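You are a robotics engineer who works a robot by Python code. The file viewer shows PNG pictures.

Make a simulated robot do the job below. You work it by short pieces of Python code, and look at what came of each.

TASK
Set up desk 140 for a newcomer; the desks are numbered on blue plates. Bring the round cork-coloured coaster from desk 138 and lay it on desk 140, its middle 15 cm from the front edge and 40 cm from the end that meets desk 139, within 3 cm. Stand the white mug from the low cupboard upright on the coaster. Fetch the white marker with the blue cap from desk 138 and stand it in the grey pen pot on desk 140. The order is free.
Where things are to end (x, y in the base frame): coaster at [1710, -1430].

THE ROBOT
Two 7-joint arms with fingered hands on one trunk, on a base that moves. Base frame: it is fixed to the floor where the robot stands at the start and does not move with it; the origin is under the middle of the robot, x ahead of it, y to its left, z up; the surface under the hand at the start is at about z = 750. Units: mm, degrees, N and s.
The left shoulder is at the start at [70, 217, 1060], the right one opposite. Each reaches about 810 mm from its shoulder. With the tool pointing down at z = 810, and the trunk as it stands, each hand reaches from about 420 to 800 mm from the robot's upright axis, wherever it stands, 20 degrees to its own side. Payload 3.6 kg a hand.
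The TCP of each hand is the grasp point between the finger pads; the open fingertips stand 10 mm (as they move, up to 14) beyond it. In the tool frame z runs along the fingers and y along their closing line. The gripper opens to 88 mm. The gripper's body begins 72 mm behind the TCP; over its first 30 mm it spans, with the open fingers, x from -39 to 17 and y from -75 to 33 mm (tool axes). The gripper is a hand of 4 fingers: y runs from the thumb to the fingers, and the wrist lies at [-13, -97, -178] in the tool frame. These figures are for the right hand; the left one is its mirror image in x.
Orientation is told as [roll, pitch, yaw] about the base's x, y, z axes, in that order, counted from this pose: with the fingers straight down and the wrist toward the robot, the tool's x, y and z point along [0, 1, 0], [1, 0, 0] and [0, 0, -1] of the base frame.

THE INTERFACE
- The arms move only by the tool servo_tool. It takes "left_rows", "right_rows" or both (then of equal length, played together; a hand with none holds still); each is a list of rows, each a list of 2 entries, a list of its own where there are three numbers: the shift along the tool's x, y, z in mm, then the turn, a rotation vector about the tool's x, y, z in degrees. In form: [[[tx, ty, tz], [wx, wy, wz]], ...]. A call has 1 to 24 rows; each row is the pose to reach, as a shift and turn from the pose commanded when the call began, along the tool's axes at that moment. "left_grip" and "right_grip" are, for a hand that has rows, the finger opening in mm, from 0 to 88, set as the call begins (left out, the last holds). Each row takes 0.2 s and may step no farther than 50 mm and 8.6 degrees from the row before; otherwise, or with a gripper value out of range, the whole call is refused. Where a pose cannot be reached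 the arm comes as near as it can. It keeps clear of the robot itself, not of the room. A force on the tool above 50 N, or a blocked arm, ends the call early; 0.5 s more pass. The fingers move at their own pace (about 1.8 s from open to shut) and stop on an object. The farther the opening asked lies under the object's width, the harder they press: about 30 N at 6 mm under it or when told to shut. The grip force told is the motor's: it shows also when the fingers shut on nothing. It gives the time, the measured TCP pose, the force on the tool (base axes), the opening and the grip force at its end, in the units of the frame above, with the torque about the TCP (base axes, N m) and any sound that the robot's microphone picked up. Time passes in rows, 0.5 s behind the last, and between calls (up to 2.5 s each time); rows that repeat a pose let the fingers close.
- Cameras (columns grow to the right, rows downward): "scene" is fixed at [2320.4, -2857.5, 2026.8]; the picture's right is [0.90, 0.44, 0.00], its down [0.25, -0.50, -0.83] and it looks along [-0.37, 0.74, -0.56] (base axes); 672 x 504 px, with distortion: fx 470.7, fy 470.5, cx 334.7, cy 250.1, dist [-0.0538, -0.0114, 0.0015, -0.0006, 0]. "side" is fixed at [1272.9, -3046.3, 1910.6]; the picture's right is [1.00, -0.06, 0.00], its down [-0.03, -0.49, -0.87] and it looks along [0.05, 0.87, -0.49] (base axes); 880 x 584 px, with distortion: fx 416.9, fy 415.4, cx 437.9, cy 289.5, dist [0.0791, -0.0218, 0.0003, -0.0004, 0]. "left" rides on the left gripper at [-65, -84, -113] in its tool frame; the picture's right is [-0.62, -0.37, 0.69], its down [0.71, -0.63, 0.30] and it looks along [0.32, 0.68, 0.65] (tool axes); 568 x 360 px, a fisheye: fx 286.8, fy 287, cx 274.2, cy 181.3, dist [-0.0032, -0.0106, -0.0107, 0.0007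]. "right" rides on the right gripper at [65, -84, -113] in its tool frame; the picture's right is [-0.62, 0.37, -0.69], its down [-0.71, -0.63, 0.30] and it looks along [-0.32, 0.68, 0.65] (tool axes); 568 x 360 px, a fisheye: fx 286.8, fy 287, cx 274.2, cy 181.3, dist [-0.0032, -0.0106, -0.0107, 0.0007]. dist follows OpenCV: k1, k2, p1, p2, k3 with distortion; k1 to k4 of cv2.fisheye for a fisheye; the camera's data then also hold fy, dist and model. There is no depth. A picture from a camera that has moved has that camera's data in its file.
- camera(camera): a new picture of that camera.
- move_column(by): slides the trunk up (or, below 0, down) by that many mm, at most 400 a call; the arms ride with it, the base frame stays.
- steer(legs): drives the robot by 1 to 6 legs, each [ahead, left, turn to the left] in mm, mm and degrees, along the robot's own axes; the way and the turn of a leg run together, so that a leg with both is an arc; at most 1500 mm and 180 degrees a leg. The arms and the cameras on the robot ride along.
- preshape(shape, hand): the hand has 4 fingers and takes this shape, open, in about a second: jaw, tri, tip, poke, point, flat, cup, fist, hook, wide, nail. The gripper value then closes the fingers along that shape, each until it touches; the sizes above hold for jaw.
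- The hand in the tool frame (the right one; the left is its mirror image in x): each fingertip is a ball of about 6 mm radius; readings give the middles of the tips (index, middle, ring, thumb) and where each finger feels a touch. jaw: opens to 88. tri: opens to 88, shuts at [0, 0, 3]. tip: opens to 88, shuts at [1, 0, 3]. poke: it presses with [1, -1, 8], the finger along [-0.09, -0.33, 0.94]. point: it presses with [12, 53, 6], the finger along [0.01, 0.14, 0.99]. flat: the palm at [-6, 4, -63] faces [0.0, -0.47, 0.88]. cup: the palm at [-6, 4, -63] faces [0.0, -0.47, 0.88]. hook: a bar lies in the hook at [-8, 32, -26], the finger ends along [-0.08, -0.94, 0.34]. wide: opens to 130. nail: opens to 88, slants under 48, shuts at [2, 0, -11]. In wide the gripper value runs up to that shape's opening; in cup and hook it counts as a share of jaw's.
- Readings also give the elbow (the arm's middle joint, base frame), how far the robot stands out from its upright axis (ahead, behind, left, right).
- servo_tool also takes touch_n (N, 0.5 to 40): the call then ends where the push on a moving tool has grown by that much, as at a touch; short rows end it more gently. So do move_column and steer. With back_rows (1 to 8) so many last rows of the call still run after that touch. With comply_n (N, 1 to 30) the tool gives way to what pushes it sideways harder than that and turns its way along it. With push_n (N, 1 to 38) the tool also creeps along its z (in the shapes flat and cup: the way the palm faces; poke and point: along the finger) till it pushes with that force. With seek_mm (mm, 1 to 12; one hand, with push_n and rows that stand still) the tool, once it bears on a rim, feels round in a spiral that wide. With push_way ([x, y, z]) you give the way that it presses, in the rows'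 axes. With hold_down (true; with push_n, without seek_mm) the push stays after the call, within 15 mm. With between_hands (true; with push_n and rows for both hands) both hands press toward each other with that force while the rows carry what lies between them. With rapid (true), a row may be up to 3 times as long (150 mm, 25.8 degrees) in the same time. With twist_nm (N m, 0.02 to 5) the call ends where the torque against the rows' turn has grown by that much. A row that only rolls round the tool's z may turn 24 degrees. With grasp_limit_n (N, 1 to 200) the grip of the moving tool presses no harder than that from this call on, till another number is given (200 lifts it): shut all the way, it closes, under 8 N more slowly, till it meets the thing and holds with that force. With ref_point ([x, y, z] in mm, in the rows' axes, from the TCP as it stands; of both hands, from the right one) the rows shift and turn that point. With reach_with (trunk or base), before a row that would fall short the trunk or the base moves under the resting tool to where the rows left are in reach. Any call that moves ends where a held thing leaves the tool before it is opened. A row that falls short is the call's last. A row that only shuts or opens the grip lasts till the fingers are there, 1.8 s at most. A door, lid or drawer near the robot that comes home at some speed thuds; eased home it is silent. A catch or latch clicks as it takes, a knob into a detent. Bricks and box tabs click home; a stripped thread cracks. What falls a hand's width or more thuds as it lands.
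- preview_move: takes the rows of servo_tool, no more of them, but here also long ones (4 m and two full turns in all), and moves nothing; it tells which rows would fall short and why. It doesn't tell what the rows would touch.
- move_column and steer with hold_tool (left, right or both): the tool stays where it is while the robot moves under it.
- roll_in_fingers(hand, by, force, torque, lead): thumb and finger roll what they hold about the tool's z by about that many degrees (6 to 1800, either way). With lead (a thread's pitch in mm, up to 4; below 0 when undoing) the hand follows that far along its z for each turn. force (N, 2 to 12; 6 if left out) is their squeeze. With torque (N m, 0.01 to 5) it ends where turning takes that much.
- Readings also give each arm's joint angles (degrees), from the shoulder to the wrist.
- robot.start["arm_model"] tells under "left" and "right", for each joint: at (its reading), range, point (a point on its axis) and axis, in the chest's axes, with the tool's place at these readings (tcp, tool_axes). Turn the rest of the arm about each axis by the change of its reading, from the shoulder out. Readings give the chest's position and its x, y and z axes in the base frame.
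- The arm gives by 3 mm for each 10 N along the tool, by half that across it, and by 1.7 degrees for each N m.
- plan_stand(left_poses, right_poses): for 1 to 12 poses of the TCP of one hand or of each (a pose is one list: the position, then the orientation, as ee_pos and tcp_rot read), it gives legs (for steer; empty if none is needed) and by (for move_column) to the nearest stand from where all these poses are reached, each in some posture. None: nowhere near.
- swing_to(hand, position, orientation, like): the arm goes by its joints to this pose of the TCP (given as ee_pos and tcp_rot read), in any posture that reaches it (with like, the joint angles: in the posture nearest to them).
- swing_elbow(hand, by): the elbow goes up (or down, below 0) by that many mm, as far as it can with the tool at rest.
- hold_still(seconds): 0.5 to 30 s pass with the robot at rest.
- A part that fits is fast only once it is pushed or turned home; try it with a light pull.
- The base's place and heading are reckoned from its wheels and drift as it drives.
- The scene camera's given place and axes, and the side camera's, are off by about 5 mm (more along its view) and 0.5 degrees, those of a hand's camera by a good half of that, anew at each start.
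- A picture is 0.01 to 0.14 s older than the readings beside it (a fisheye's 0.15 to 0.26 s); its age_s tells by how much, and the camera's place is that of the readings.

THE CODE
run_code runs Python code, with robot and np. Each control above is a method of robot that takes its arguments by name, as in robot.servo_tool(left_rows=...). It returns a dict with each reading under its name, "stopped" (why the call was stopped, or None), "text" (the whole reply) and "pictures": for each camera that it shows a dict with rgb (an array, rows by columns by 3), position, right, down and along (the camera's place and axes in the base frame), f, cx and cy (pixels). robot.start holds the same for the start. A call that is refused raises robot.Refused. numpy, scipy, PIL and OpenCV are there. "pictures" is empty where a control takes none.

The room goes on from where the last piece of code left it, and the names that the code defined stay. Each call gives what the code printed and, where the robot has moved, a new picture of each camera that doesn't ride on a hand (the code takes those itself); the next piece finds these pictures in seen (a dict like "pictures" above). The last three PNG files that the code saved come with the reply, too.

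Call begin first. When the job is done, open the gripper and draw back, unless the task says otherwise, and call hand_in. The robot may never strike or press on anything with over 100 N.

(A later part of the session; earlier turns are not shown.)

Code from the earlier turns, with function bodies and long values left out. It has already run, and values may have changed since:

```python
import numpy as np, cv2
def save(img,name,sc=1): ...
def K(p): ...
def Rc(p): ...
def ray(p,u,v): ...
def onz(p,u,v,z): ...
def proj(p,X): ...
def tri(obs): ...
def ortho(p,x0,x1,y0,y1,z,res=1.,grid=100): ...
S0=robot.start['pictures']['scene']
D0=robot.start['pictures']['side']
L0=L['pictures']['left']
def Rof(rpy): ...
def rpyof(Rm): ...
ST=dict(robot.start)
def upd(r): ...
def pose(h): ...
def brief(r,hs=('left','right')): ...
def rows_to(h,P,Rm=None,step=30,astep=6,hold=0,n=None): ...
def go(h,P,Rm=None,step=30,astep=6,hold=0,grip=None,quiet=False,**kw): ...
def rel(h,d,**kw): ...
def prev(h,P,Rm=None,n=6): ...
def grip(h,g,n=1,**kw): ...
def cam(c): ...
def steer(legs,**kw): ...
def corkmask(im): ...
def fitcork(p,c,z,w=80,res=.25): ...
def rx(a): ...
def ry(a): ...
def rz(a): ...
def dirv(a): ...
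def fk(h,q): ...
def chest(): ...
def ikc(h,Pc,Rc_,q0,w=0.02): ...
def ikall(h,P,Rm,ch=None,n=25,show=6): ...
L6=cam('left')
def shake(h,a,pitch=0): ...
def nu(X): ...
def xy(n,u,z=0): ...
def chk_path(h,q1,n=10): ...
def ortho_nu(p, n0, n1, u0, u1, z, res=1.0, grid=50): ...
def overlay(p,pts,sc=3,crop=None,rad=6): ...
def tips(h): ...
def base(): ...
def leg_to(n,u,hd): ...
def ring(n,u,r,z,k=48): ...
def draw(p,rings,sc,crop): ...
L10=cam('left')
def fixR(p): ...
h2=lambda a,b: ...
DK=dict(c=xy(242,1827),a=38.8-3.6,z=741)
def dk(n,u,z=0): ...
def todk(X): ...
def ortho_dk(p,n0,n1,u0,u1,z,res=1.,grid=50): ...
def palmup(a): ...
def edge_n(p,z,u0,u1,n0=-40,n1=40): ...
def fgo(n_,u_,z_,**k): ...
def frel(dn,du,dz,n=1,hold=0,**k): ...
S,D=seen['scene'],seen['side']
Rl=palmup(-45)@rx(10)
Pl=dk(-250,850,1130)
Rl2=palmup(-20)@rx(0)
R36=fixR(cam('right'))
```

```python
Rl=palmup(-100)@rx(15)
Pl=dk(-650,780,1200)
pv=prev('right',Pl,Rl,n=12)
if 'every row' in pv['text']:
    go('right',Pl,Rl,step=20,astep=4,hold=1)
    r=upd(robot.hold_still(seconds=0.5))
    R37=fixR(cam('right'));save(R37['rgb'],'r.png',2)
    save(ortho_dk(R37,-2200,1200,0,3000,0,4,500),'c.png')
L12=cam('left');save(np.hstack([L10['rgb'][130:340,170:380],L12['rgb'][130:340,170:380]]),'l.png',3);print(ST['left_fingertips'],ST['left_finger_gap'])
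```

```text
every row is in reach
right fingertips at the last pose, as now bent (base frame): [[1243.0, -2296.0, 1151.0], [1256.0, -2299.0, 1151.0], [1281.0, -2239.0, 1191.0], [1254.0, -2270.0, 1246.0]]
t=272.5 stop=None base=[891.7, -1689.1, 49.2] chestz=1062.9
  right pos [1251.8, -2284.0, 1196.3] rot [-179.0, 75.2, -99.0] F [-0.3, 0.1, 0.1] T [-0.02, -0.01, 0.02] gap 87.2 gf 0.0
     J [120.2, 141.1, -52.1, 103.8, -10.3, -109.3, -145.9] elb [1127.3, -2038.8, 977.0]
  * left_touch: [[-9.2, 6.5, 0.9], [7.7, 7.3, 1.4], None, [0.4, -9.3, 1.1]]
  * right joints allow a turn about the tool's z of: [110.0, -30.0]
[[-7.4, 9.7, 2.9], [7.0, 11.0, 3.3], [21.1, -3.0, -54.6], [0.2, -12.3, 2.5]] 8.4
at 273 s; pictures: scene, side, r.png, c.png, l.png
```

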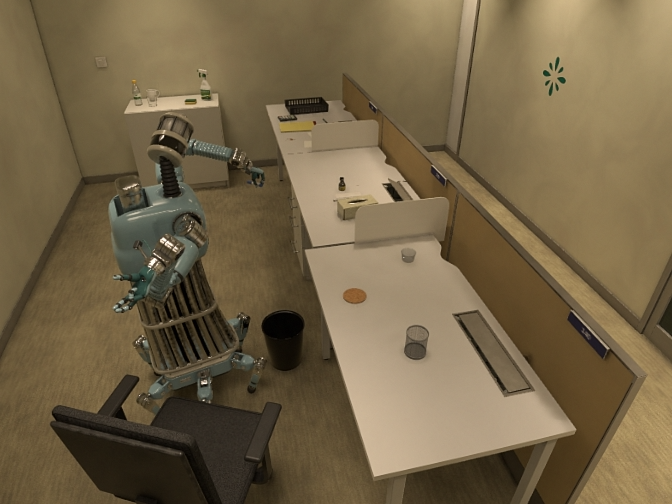

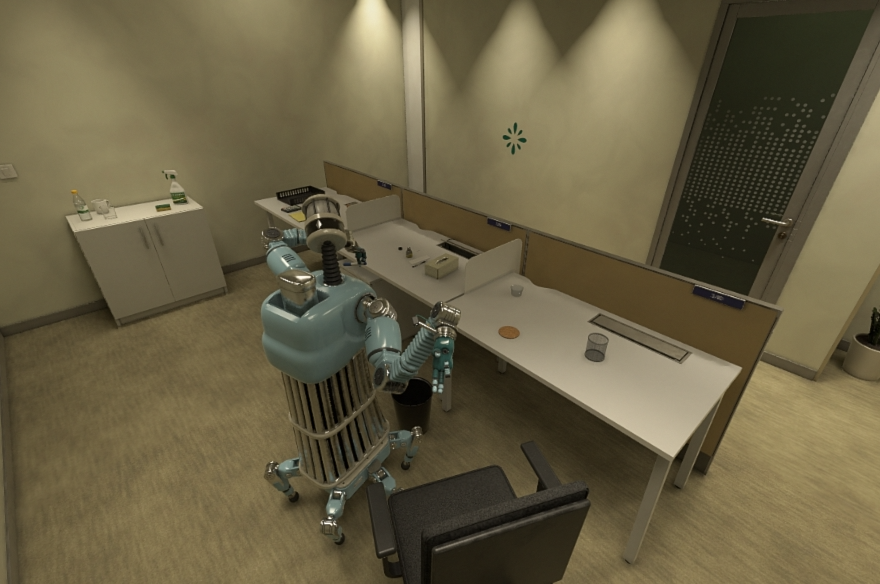

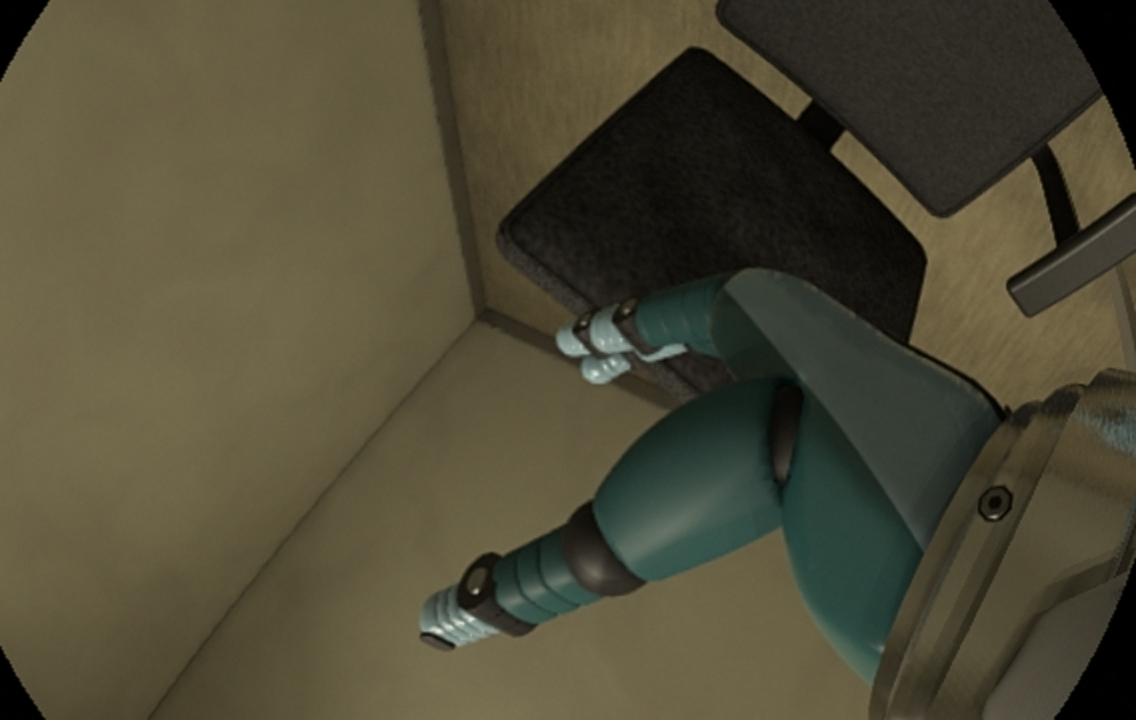

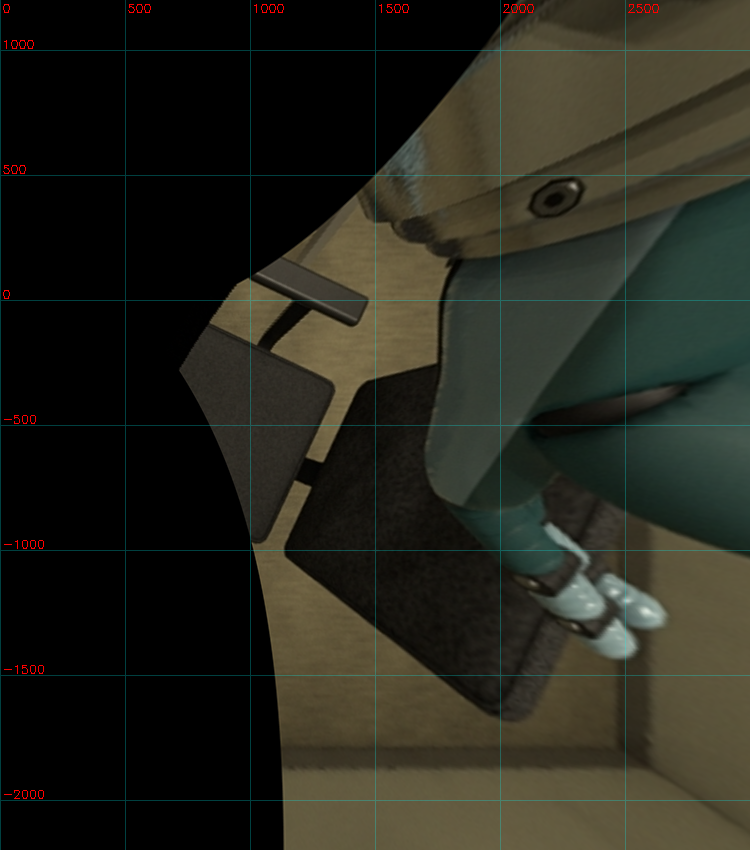

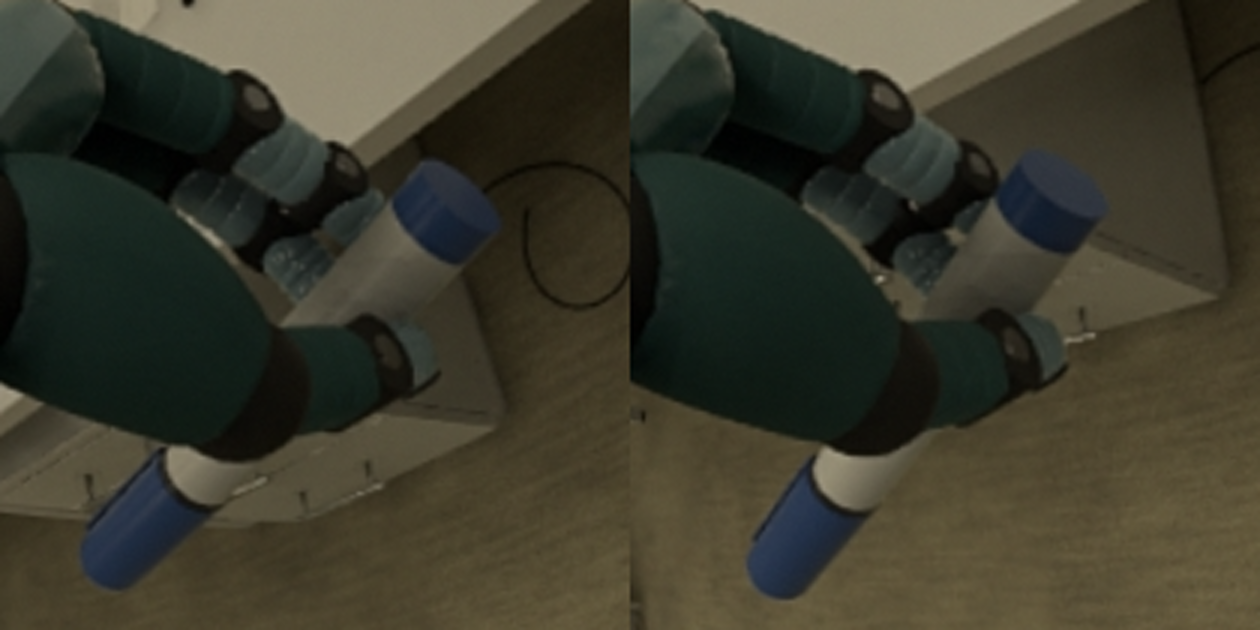

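```python
ML=np.array([[-0.62,-0.37,0.69],[0.71,-0.63,0.30],[0.32,0.68,0.65]]).T
camL=dict(L0);p0=np.array(robot.start['left_ee_pos']);R0l=Rof(robot.start['left_tcp_rot'])
for k in('right','down','along'): camL[k]=R0l.T@L0[k]
camL['position']=R0l.T@(L0['position']-p0);print(camL['position'])
def tool_ortho(p,y,x0=-50,x1=130,z0=-50,z1=60,res=.2):
    xs=np.arange(x0,x1,res);zs=np.arange(z0,z1,res);XX,ZZ=np.meshgrid(xs,zs)
    uv=proj(camL,np.stack([XX.ravel(),np.full(XX.size,y),ZZ.ravel()],1)).astype(np.float32)
    im=cv2.remap(p['rgb'],uv[:,0].reshape(XX.shape),uv[:,1].reshape(XX.shape),cv2.INTER_CUBIC)
    im=np.clip(im*1.5,0,255).astype(np.uint8)
    for x in range(-50,130,25): cv2.line(im,(int((x-x0)/res),0),(int((x-x0)/res),im.shape[0]),(0,200,200),1)
    for z in range(-50,60,25): cv2.line(im,(0,int((z-z0)/res)),(im.shape[1],int((z-z0)/res)),(255,0,0) if z==0 else (0,200,200),1)
    return im
save(np.vstack([tool_ortho(p,-1.5,z0=-30,z1=45) for p in (L6,L10,L12)]),'a.png')
```

```text
[ -65.6  -84.3 -114.2]
at 273 s; pictures: a.png
```

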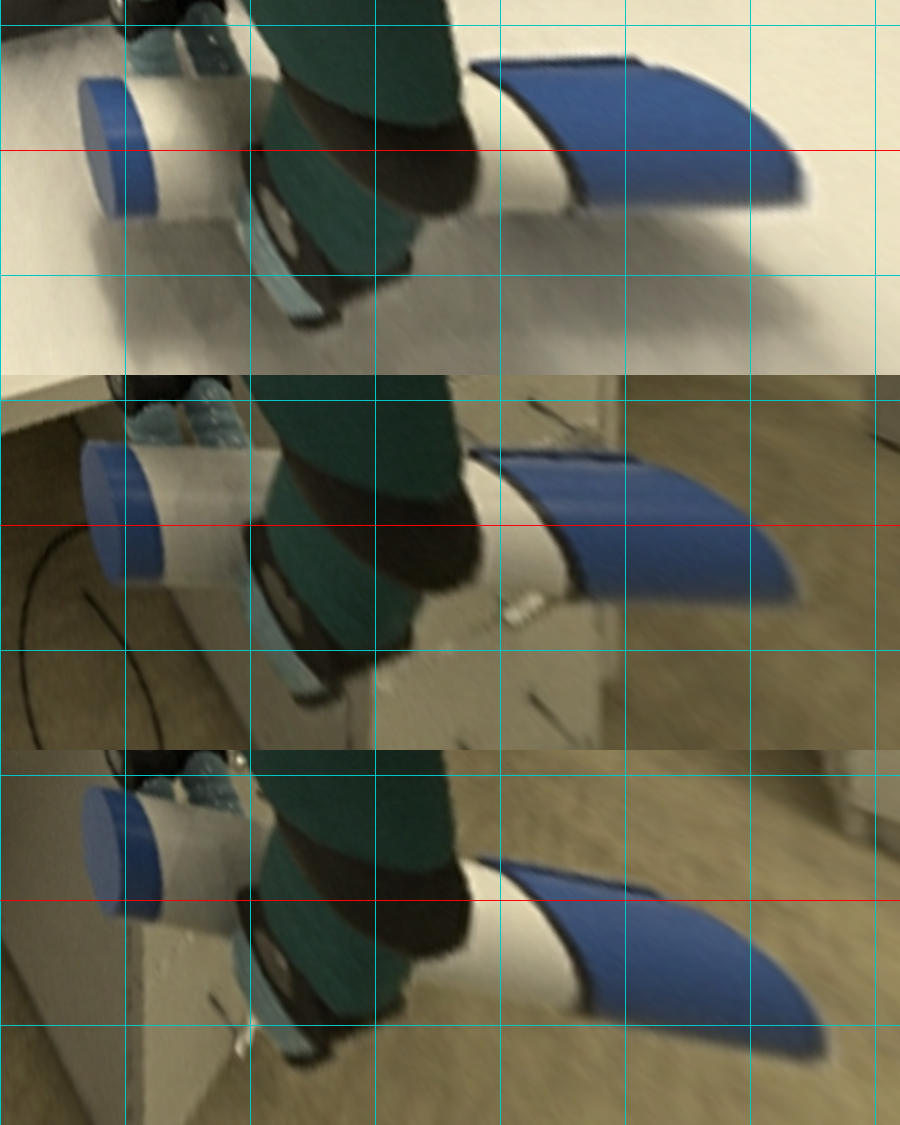

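```python
r=upd(robot.servo_tool(left_rows=[[[0,0,0],[0,0,0]]],left_grip=0,grasp_limit_n=8));brief(r,('left',))
go('right',dk(-250,800,1130),palmup(-45),step=40,astep=7,quiet=True)
go('right',dk(-30,330,1000),palmup(35),step=40,astep=7)
steer([[0,0,-14],[-70,0,0],[0,600,0],[190,0,0]]);print(todk([*ST['robot x, y, heading'][:2],0]))
L13=cam('left');save(L13['rgb'],'l.png',2)
save(ortho_dk(L13,-200,600,-1300,-300,749.5,1,100),'c.png')
save(tool_ortho(L13,-1.5,z0=-30,z1=45),'a.png')
```

```text
t=273.6 stop=None base=[891.7, -1689.1, 49.2] chestz=1062.9
  left pos [989.1, -1096.4, 949.1] rot [0.2, -0.1, 63.8] F [0.8, -0.2, -0.1] T [0.02, 0.0, 0.03] gap 9.5 gf 8.8
     J [-20.9, 114.9, 24.2, 118.7, 78.0, -59.6, 63.0] elb [628.8, -1278.7, 1172.3]
  * left_mean force: [0.04, -0.25, -0.14]
  * left_touch: [[-8.0, 7.2, 1.0], [8.3, 6.8, 2.4], None, [0.0, -9.0, 0.7]]
  * right_mean force: [-0.29, 0.02, -0.03]
  * left joints allow a turn about the tool's z of: [190.0, -130.0]
t=279.6 stop=None base=[891.7, -1689.1, 49.2] chestz=1060.1
  right pos [1497.1, -1560.7, 997.2] rot [33.8, 89.7, -111.2] F [0.7, -0.4, -0.3] T [-0.04, -0.02, 0.0] gap 87.2 gf 0.1
     J [134.5, 102.8, -124.4, 137.6, 48.9, -70.0, -125.3] elb [1298.5, -1965.9, 1021.9]
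  * left_touch: [[-7.3, 5.8, -1.4], [7.8, 6.5, 1.9], None, [1.1, -8.5, -0.5]]
  * right joints allow a turn about the tool's z of: [130.0, -100.0]
t=282.9 stop=stopped in leg 2: the held thing left the tool; the commanded pose is now the measured one base=[893.2, -1683.5, 35.8] chestz=1060.1
  left pos [1124.2, -1135.7, 949.6] rot [0.2, -0.1, 50.2] F [0.6, 0.0, -0.8] T [0.02, -0.02, -0.01] gap 0.2 gf 7.3
     J [-20.9, 115.2, 24.4, 118.6, 78.4, -59.7, 62.9] elb [730.8, -1226.8, 1167.3]
  right pos [1509.0, -1708.4, 996.7] rot [36.1, 89.7, -122.3] F [-0.7, 0.0, 0.7] T [0.01, 0.03, 0.02] gap 87.2 gf 0.1
     J [134.3, 103.4, -124.0, 137.7, 49.0, -69.9, -125.9] elb [1218.9, -2054.5, 1019.1]
  * heard: thud
  * stopped in leg 2: the held thing left the tool; the commanded pose is now the measured one
[546.0, 318.0, 541.0, 563.0]
[-596.8   82.3    0. ]
at 284 s; pictures: scene, side, l.png, c.png, a.png
```

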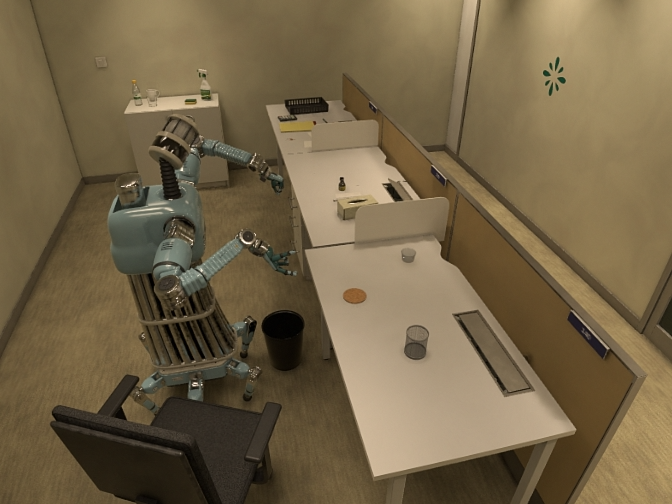

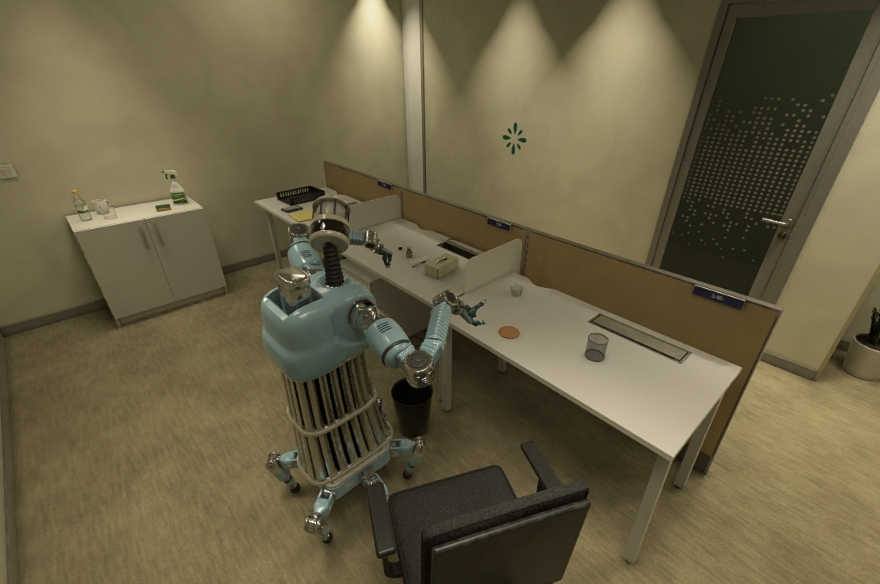

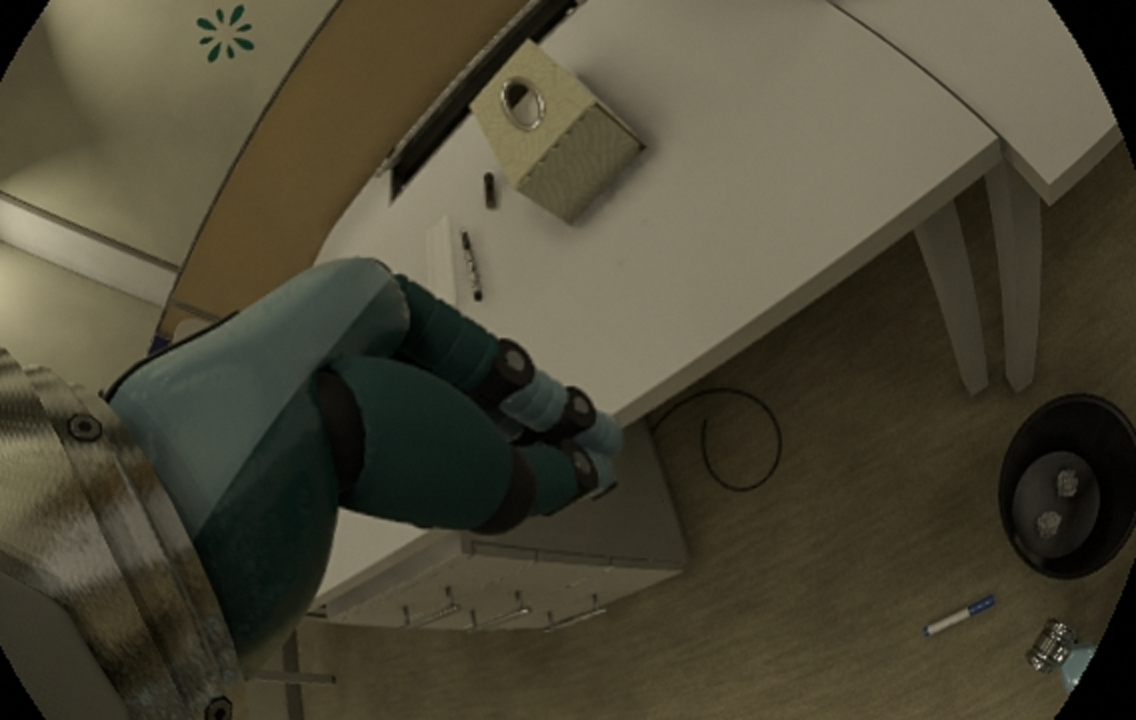

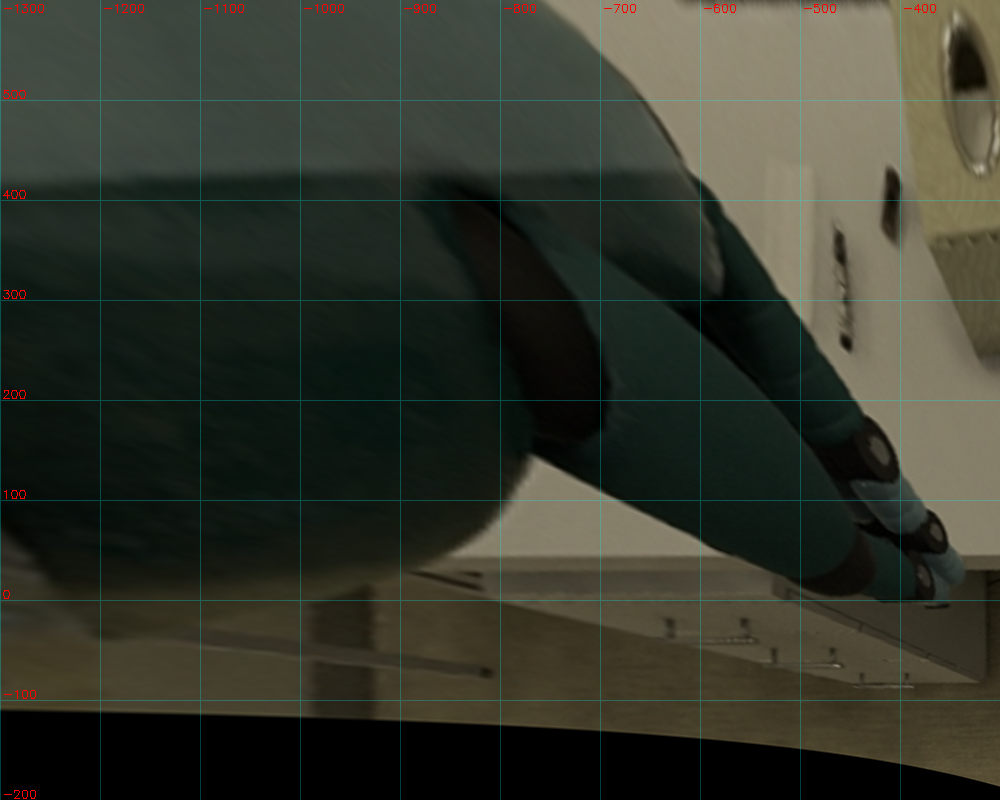

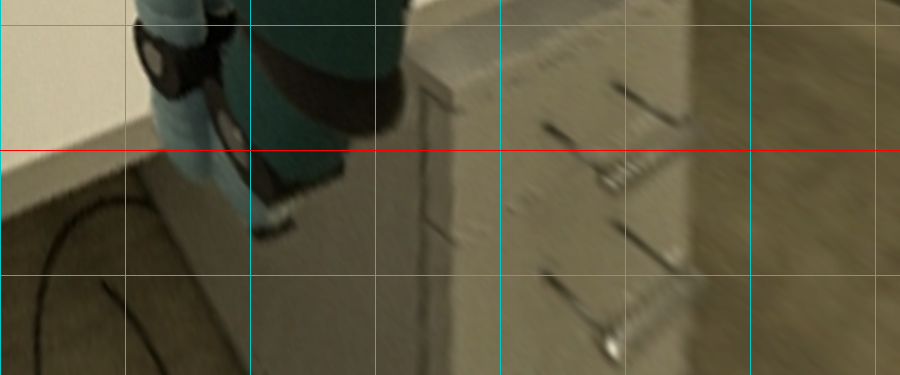

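```python
r=upd(robot.hold_still(seconds=1.0))
L14=cam('left')
save(ortho_dk(L14,-500,200,-700,200,9,.8,50),'c.png')
for uv in ((925,633),(993,600)): print(todk(onz(L14,*h2(*uv),9)))
print(ST['trunk travel left (down, up)'])
```

```text
[-214.4 -309.8    9. ]
[-218.5 -176.9    9. ]
[-550.0, 390.0]
at 287 s; pictures: scene, side, c.png
```

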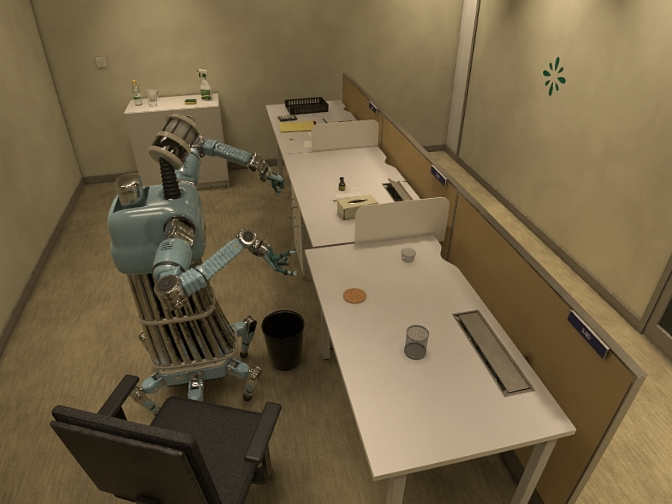

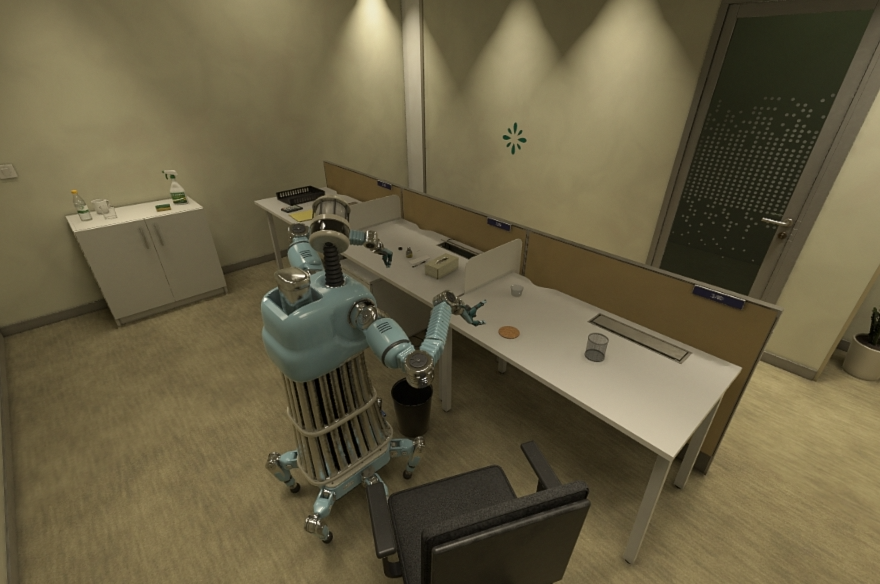

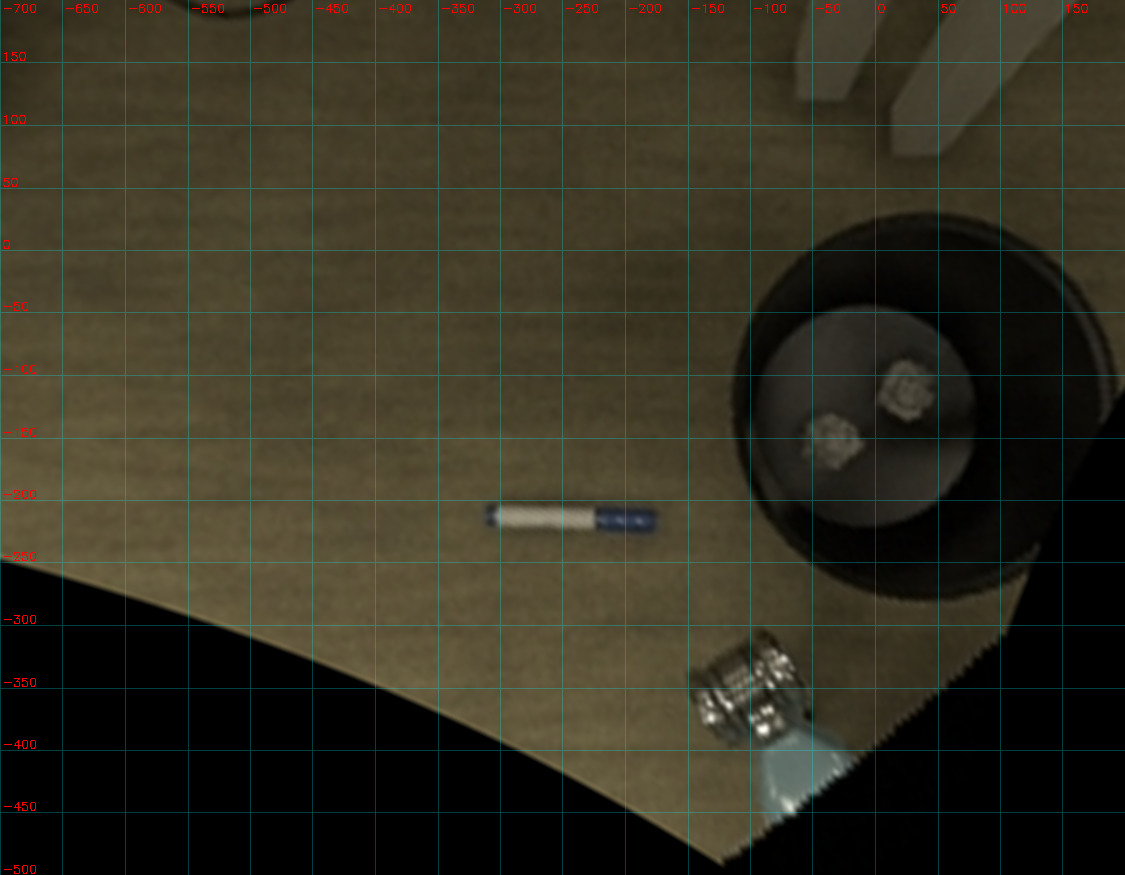

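```python
steer([[-180,0,0],[0,440,0]]);print(todk([*ST['robot x, y, heading'][:2],0]))
I3=(np.zeros(3),np.eye(3))
print('floor pick right');o=ikall('right',[560,-120,-500],Rof([0,0,0]),ch=I3,n=20,show=8)
print('giver right');o=ikall('right',[620,-40,-200],shake('right',25,0),ch=I3,n=20,show=8)
print('receiver left');o=ikall('left',[620,-40,-150],Rof([0,0,-30]),ch=I3,n=20,show=8)
```

```text
t=297.5 stop=None base=[485.5, -1428.3, 35.1] chestz=1061.8
  left pos [722.1, -883.3, 949.3] rot [0.2, -0.1, 49.8] F [-0.5, -0.6, -0.7] T [0.01, -0.01, -0.03] gap 0.2 gf 8.6
     J [-20.9, 115.2, 24.4, 118.6, 78.4, -59.7, 62.9] elb [330.6, -968.7, 1169.8]
  right pos [1100.3, -1459.1, 997.1] rot [33.7, 89.7, -125.4] F [-0.4, 0.2, -0.7] T [0.01, 0.01, -0.04] gap 87.2 gf 0.2
     J [134.1, 103.5, -123.9, 137.7, 49.0, -69.9, -125.9] elb [806.3, -1799.9, 1020.1]
[546.0, 337.0, 540.0, 563.0]
[-782.8 -361.2    0. ]
floor pick right
  margin 54 [ 52.  31. -92.  74.  20. -45.  77.] elbow(chest) [ 269. -333. -158.]
  margin 54 [ 50.  31. -89.  74.  19. -45.  75.] elbow(chest) [ 264. -333. -163.]
  margin 50 [ 55.  30. -97.  74.  21. -44.  80.] elbow(chest) [ 276. -332. -148.]
  margin 46 [ 27.  23. -53.  74.   8. -50.  51.] elbow(chest) [ 207. -306. -226.]
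  margin 43 [  60.   30. -104.   74.   23.  -43.   85.] elbow(chest) [ 287. -330. -135.]
  margin 38 [ 19.  15. -36.  74.   1. -50.  37.] elbow(chest) [ 179. -272. -250.]
  margin 29 [ 14.   6. -22.  74.  -5. -50.  26.] elbow(chest) [ 161. -235. -263.]
  margin 21 [ 11.  -2. -12.  74.  -9. -49.  17.] elbow(chest) [ 151. -202. -266.]
giver right
  margin 38 [ 25.  15. -51.  95. 124.  63. -10.] elbow(chest) [ 204. -269. -239.]
  margin 28 [ 40.  24. -69.  95. 136.  74.  -1.] elbow(chest) [ 249. -304. -195.]
  margin 11 [  97.   11. -136.   95.    6.  -91. -135.] elbow(chest) [ 347. -250.   12.]
  margin 7 [ 18.   9. -42.  95. -62. -56. 165.] elbow(chest) [ 178. -240. -256.]
  margin 7 [  4. -16. -19.  95. -82. -32. 154.] elbow(chest) [ 115. -131. -261.]
  margin 2 [  2. -21. -16.  95. -85. -28. 153.] elbow(chest) [ 108. -112. -255.]
  margin 1 [  56.   27.  -87.   95.  -33.  -82. -171.] elbow(chest) [ 286. -316. -146.]
  margin 1 [  55.   27.  -86.   95.  -33.  -82. -171.] elbow(chest) [ 285. -316. -148.]
receiver left
  margin 41 [ 90.  18. -85.  75.  70. -62.  31.] elbow(chest) [343. 274.   1.]
  margin 40 [ 102.   17. -102.   75.   84.  -52.   34.] elbow(chest) [339. 271.  50.]
  margin 33 [ 69.  10. -55.  75.  47. -78.  21.] elbow(chest) [335. 243. -82.]
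  margin 32 [ 68.   9. -52.  75.  45. -79.  20.] elbow(chest) [334. 239. -88.]
  margin 30 [ 65.   7. -47.  75.  40. -81.  17.] elbow(chest) [ 330.  228. -100.]
  margin 30 [ 65.   7. -47.  75.  40. -81.  17.] elbow(chest) [ 330.  228. -101.]
  margin 28 [ 63.   5. -44.  75.  37. -83.  15.] elbow(chest) [ 327.  221. -107.]
  margin 26 [ 106.   16. -108.   75.  -92.   49. -146.] elbow(chest) [336. 267.  66.]
at 298 s; pictures: scene, side
```

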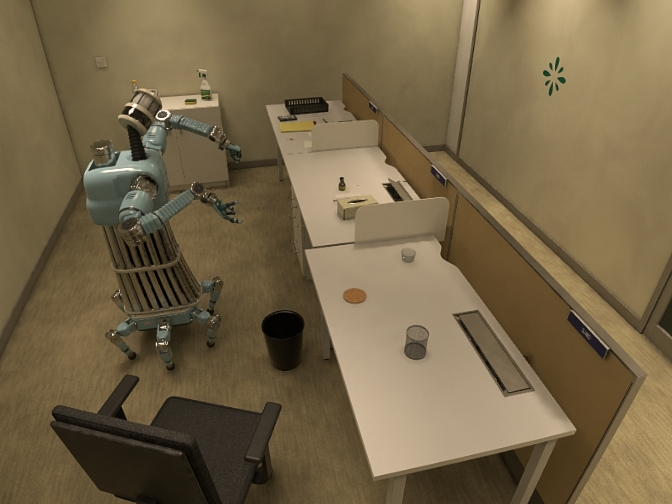

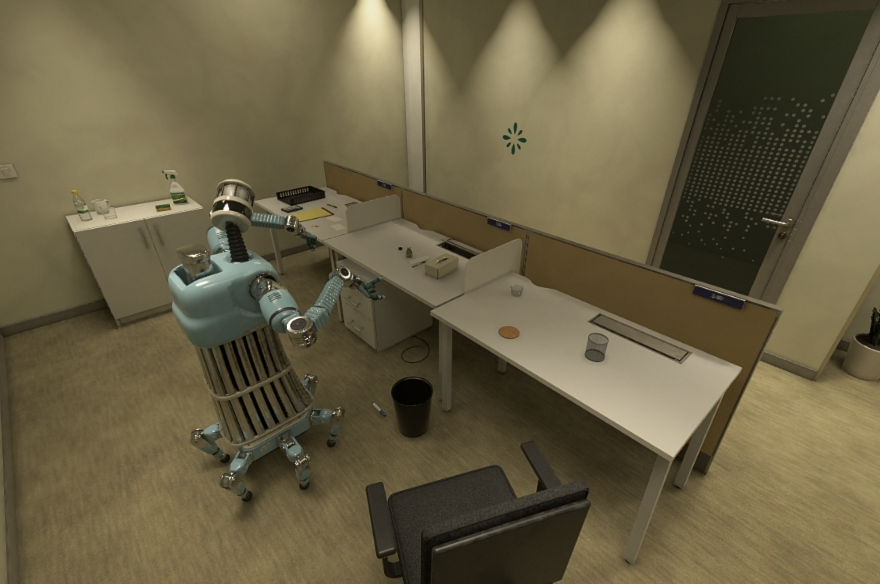

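```python
def W(pc): cp,cR=chest();return cp+cR@np.array(pc,float)
def WR(Rc_): return chest()[1]@Rc_
def chk_path(h,q1,n=8):
    cp,cR=chest();q0=np.array(ST[h+'_joint angles'])
    for s in np.linspace(0,1,n+1):
        p,Rm,pts=fk(h,q0+(np.array(q1)-q0)*s)
        print('%.1f'%s,'tcp',p.round(),'wrist',pts[5].round(),'elb',pts[3].round())
qR,e=ikc('right',np.array([540,-200,-220]),Rof([0,0,0]),np.array([60,35,-85,95,35,-65,60.]));print(qR,e);chk_path('right',qR)
qL,e=ikc('left',np.array([540,250,-220]),Rof([0,0,0]),np.array([60,35,-85,95,35,-65,60.]));print(qL,e);chk_path('left',qL)
Rg45=Rof([45,0,0]);Rr45=Rof([-45,0,0]);print(Rg45.round(2),Rr45.round(2))
print(ikc('right',np.array([560,0,-390]),Rg45,qR),ikc('left',np.array([560,40,-350]),Rr45,qL))
```

```text
[ 68.6  61.4 -73.2 114.6  49.9 -69.9  56.3] 0.005141231521094053
0.0 tcp [ 488. -382.  -64.] wrist [ 320. -326.   34.] elb [  52. -492.  -40.]
0.1 tcp [ 494. -393.  -72.] wrist [ 336. -322.   33.] elb [  67. -495.  -19.]
0.2 tcp [ 501. -393.  -84.] wrist [ 353. -314.   31.] elb [  86. -495.   -3.]
0.4 tcp [ 508. -382. -101.] wrist [ 371. -302.   25.] elb [ 110. -493.    6.]
0.5 tcp [ 517. -360. -122.] wrist [ 388. -287.   17.] elb [ 135. -488.    9.]
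0.6 tcp [ 525. -328. -146.] wrist [ 405. -269.    6.] elb [ 160. -481.    4.]
0.8 tcp [ 531. -289. -172.] wrist [ 420. -250.   -7.] elb [ 184. -472.   -8.]
0.9 tcp [ 536. -245. -198.] wrist [ 432. -231.  -24.] elb [ 204. -460.  -26.]
1.0 tcp [ 540. -200. -220.] wrist [ 443. -213.  -42.] elb [ 220. -447.  -49.]
[ 68.4  68.8 -73.  113.9  54.1 -64.4  50.2] 0.00731676398679775
0.0 tcp [ 511.  307. -111.] wrist [414. 294.  67.] elb [141. 463. 111.]
0.1 tcp [ 504.  357. -116.] wrist [405. 337.  60.] elb [115. 477.  92.]
0.2 tcp [ 497.  387. -131.] wrist [398. 367.  45.] elb [ 98. 487.  66.]
0.4 tcp [ 494.  398. -153.] wrist [396. 383.  24.] elb [ 91. 493.  37.]
0.5 tcp [ 496.  389. -176.] wrist [399. 383.   2.] elb [ 95. 495.   9.]
0.6 tcp [ 505.  365. -196.] wrist [409. 368. -18.] elb [110. 493. -16.]
0.8 tcp [ 516.  330. -211.] wrist [421. 340. -32.] elb [132. 487. -33.]
0.9 tcp [ 529.  290. -218.] wrist [434. 304. -40.] elb [160. 478. -41.]
1.0 tcp [ 540.  250. -220.] wrist [443. 263. -42.] elb [190. 466. -39.]
[[ 0.   1.   0. ]
 [ 0.7  0.   0.7]
 [ 0.7  0.  -0.7]] [[ 0.   1.   0. ]
 [ 0.7  0.  -0.7]
 [-0.7  0.  -0.7]]
(array([ 39. ,  33.2, -67.4,  84.1,  41.7, -22.1,  68.5]), np.float64(0.014030634292432679)) (array([ 42.5,  42.6, -68. ,  92.3,  49.6, -23.8,  66.4]), np.float64(0.01226938376495579))
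at 298 s; pictures: none, as the robot has not moved
```

```python
def swing(h,P,Rm,like=None):
    a=dict(hand=h,position=list(map(float,P)),orientation=list(map(float,rpyof(Rm))))
    if like is not None: a['like']=list(map(float,like))
    try: r=upd(robot.swing_to(**a));brief(r,(h,));return r
    except robot.Refused as e: print('refused',e)
r=upd(robot.servo_tool(left_rows=[[[0,0,0],[0,0,0]]]*2,left_grip=44))
swing('left',W([540,250,-220]),WR(Rof([0,0,0])),qL)
swing('right',W([540,-200,-220]),WR(Rof([0,0,0])),qR)
r=upd(robot.move_column(by=-300));brief(r)
r=upd(robot.hold_still(seconds=0.5))
R40=fixR(cam('right'));L15=cam('left')
save(np.hstack([ortho_dk(R40,-500,100,-550,150,9,1.2,50),ortho_dk(L15,-500,100,-550,150,9,1.2,50)]),'c.png')
```

```text
t=304.7 stop=None base=[485.6, -1428.4, 35.1] chestz=1061.6
  left pos [777.2, -913.4, 841.4] rot [0.2, 0.0, 35.0] F [-0.3, 0.2, 0.2] T [-0.03, -0.02, 0.02] gap 43.5 gf 0.0
     J [65.2, 68.6, -69.5, 114.1, 53.4, -65.3, 49.7] elb [367.4, -937.5, 1020.2]
t=308.7 stop=None base=[485.6, -1428.4, 35.1] chestz=1060.2
  right pos [1036.3, -1282.2, 841.8] rot [-0.1, -0.1, 35.2] F [0.6, 0.0, -0.2] T [-0.01, 0.02, 0.0] gap 87.2 gf 0.1
     J [67.7, 61.3, -71.8, 114.7, 49.8, -70.4, 55.8] elb [917.6, -1668.4, 1008.3]
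t=312.9 stop=None base=[485.6, -1428.4, 35.1] chestz=761.2
  left pos [777.4, -912.4, 542.9] rot [0.1, 0.0, 35.0] F [-1.0, 0.1, 0.3] T [0.0, -0.01, -0.03] gap 43.5 gf 0.1
     J [65.8, 68.8, -70.0, 114.2, 53.7, -65.1, 49.7] elb [368.9, -935.6, 721.6]
  right pos [1037.9, -1280.6, 542.2] rot [-0.1, -0.1, 35.2] F [0.2, 0.0, 0.0] T [-0.04, 0.0, 0.03] gap 87.2 gf 0.0
     J [66.3, 61.1, -70.5, 114.5, 49.3, -70.6, 55.5] elb [915.2, -1666.6, 706.9]
at 313 s; pictures: scene, side, c.png
```

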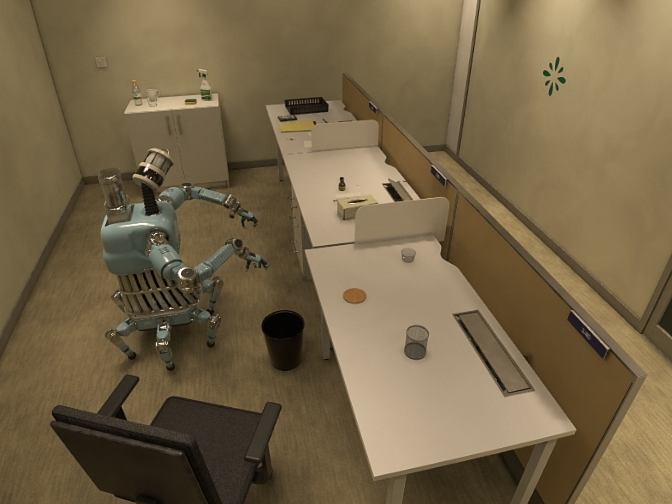

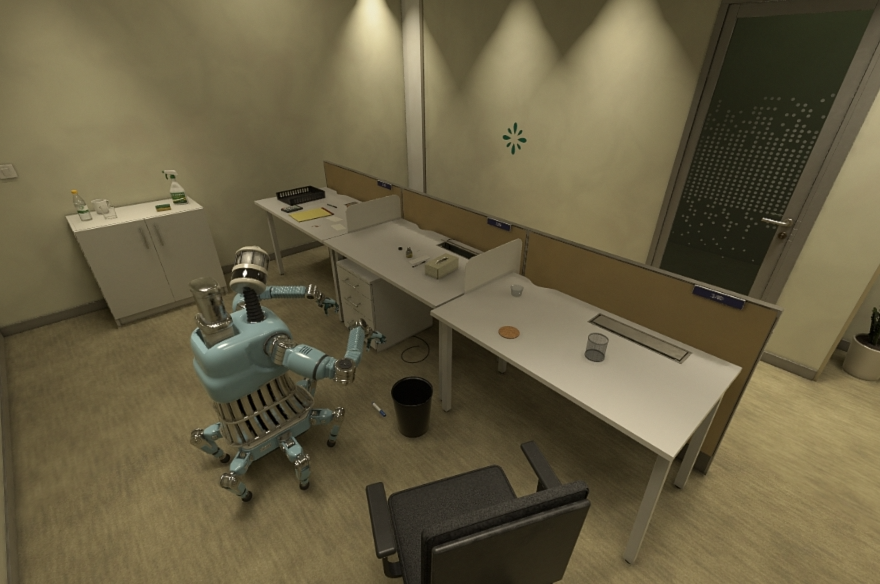

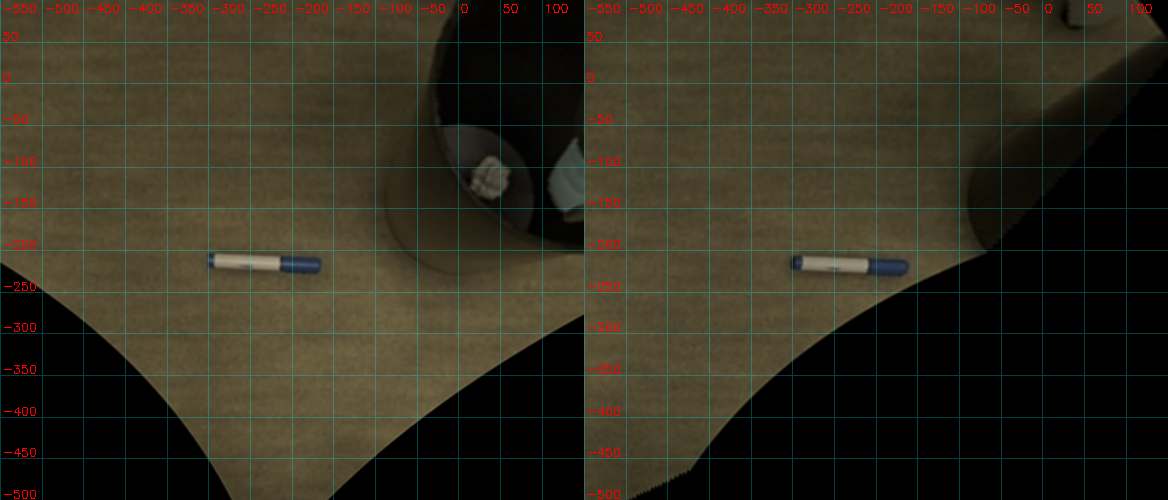

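```python
yawM=DK['a']-2.5
go('right',dk(-216,-231,540),[0,0,yawM],step=15,hold=3,grip=40)
r=upd(robot.move_column(by=-235));brief(r,('right',))
go('right',dk(-216,-231,180),[0,0,yawM],step=15,hold=1)
go('right',dk(-216,-231,90),[0,0,yawM],step=12,hold=1)
r=upd(robot.hold_still(seconds=0.5))
R41=fixR(cam('right'));save(R41['rgb'],'r.png',2)
save(ortho_dk(R41,-290,-140,-330,-130,9,.25,10),'c.png')
```

```text
t=315.4 stop=None base=[485.6, -1428.4, 35.1] chestz=761.1
  right pos [1024.1, -1207.4, 539.5] rot [0.0, 0.2, 32.7] F [-0.1, 0.0, 0.4] T [-0.03, 0.0, 0.0] gap 38.8 gf 0.0
     J [68.1, 45.1, -71.7, 104.8, 43.9, -77.2, 61.0] elb [932.6, -1593.5, 691.0]
  * left_mean force: [0.07, -0.28, -0.07]
  * right_mean force: [0.17, -0.18, 0.34]
  * right joints allow a turn about the tool's z of: [140.0, -160.0]
t=318.7 stop=None base=[485.6, -1428.4, 35.1] chestz=527.0
  right pos [1024.6, -1208.3, 305.1] rot [0.0, 0.3, 32.7] F [0.3, 0.3, 0.2] T [0.0, 0.01, -0.01] gap 39.9 gf 0.0
     J [68.8, 45.3, -72.2, 105.0, 44.4, -77.2, 61.1] elb [931.9, -1594.6, 454.5]
t=321.0 stop=None base=[485.6, -1428.4, 35.1] chestz=526.4
  right pos [1022.3, -1207.3, 180.8] rot [0.0, -0.3, 32.6] F [0.1, 0.4, -0.5] T [-0.04, -0.02, -0.02] gap 39.9 gf 0.0
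     J [58.5, 42.2, -79.2, 97.0, 31.6, -64.1, 67.0] elb [921.2, -1588.8, 414.1]
  * right joints allow a turn about the tool's z of: [130.0, -140.0]
t=323.2 stop=None base=[485.6, -1428.4, 35.1] chestz=522.6
  right pos [1023.6, -1208.2, 88.6] rot [0.1, 0.2, 32.7] F [1.1, 0.1, -0.2] T [0.02, -0.02, -0.01] gap 39.9 gf 0.1
     J [52.5, 36.4, -83.0, 84.1, 24.7, -53.6, 70.2] elb [900.9, -1568.6, 381.6]
  * right joints allow a turn about the tool's z of: [100.0, -40.0]
at 324 s; pictures: scene, side, r.png, c.png
```

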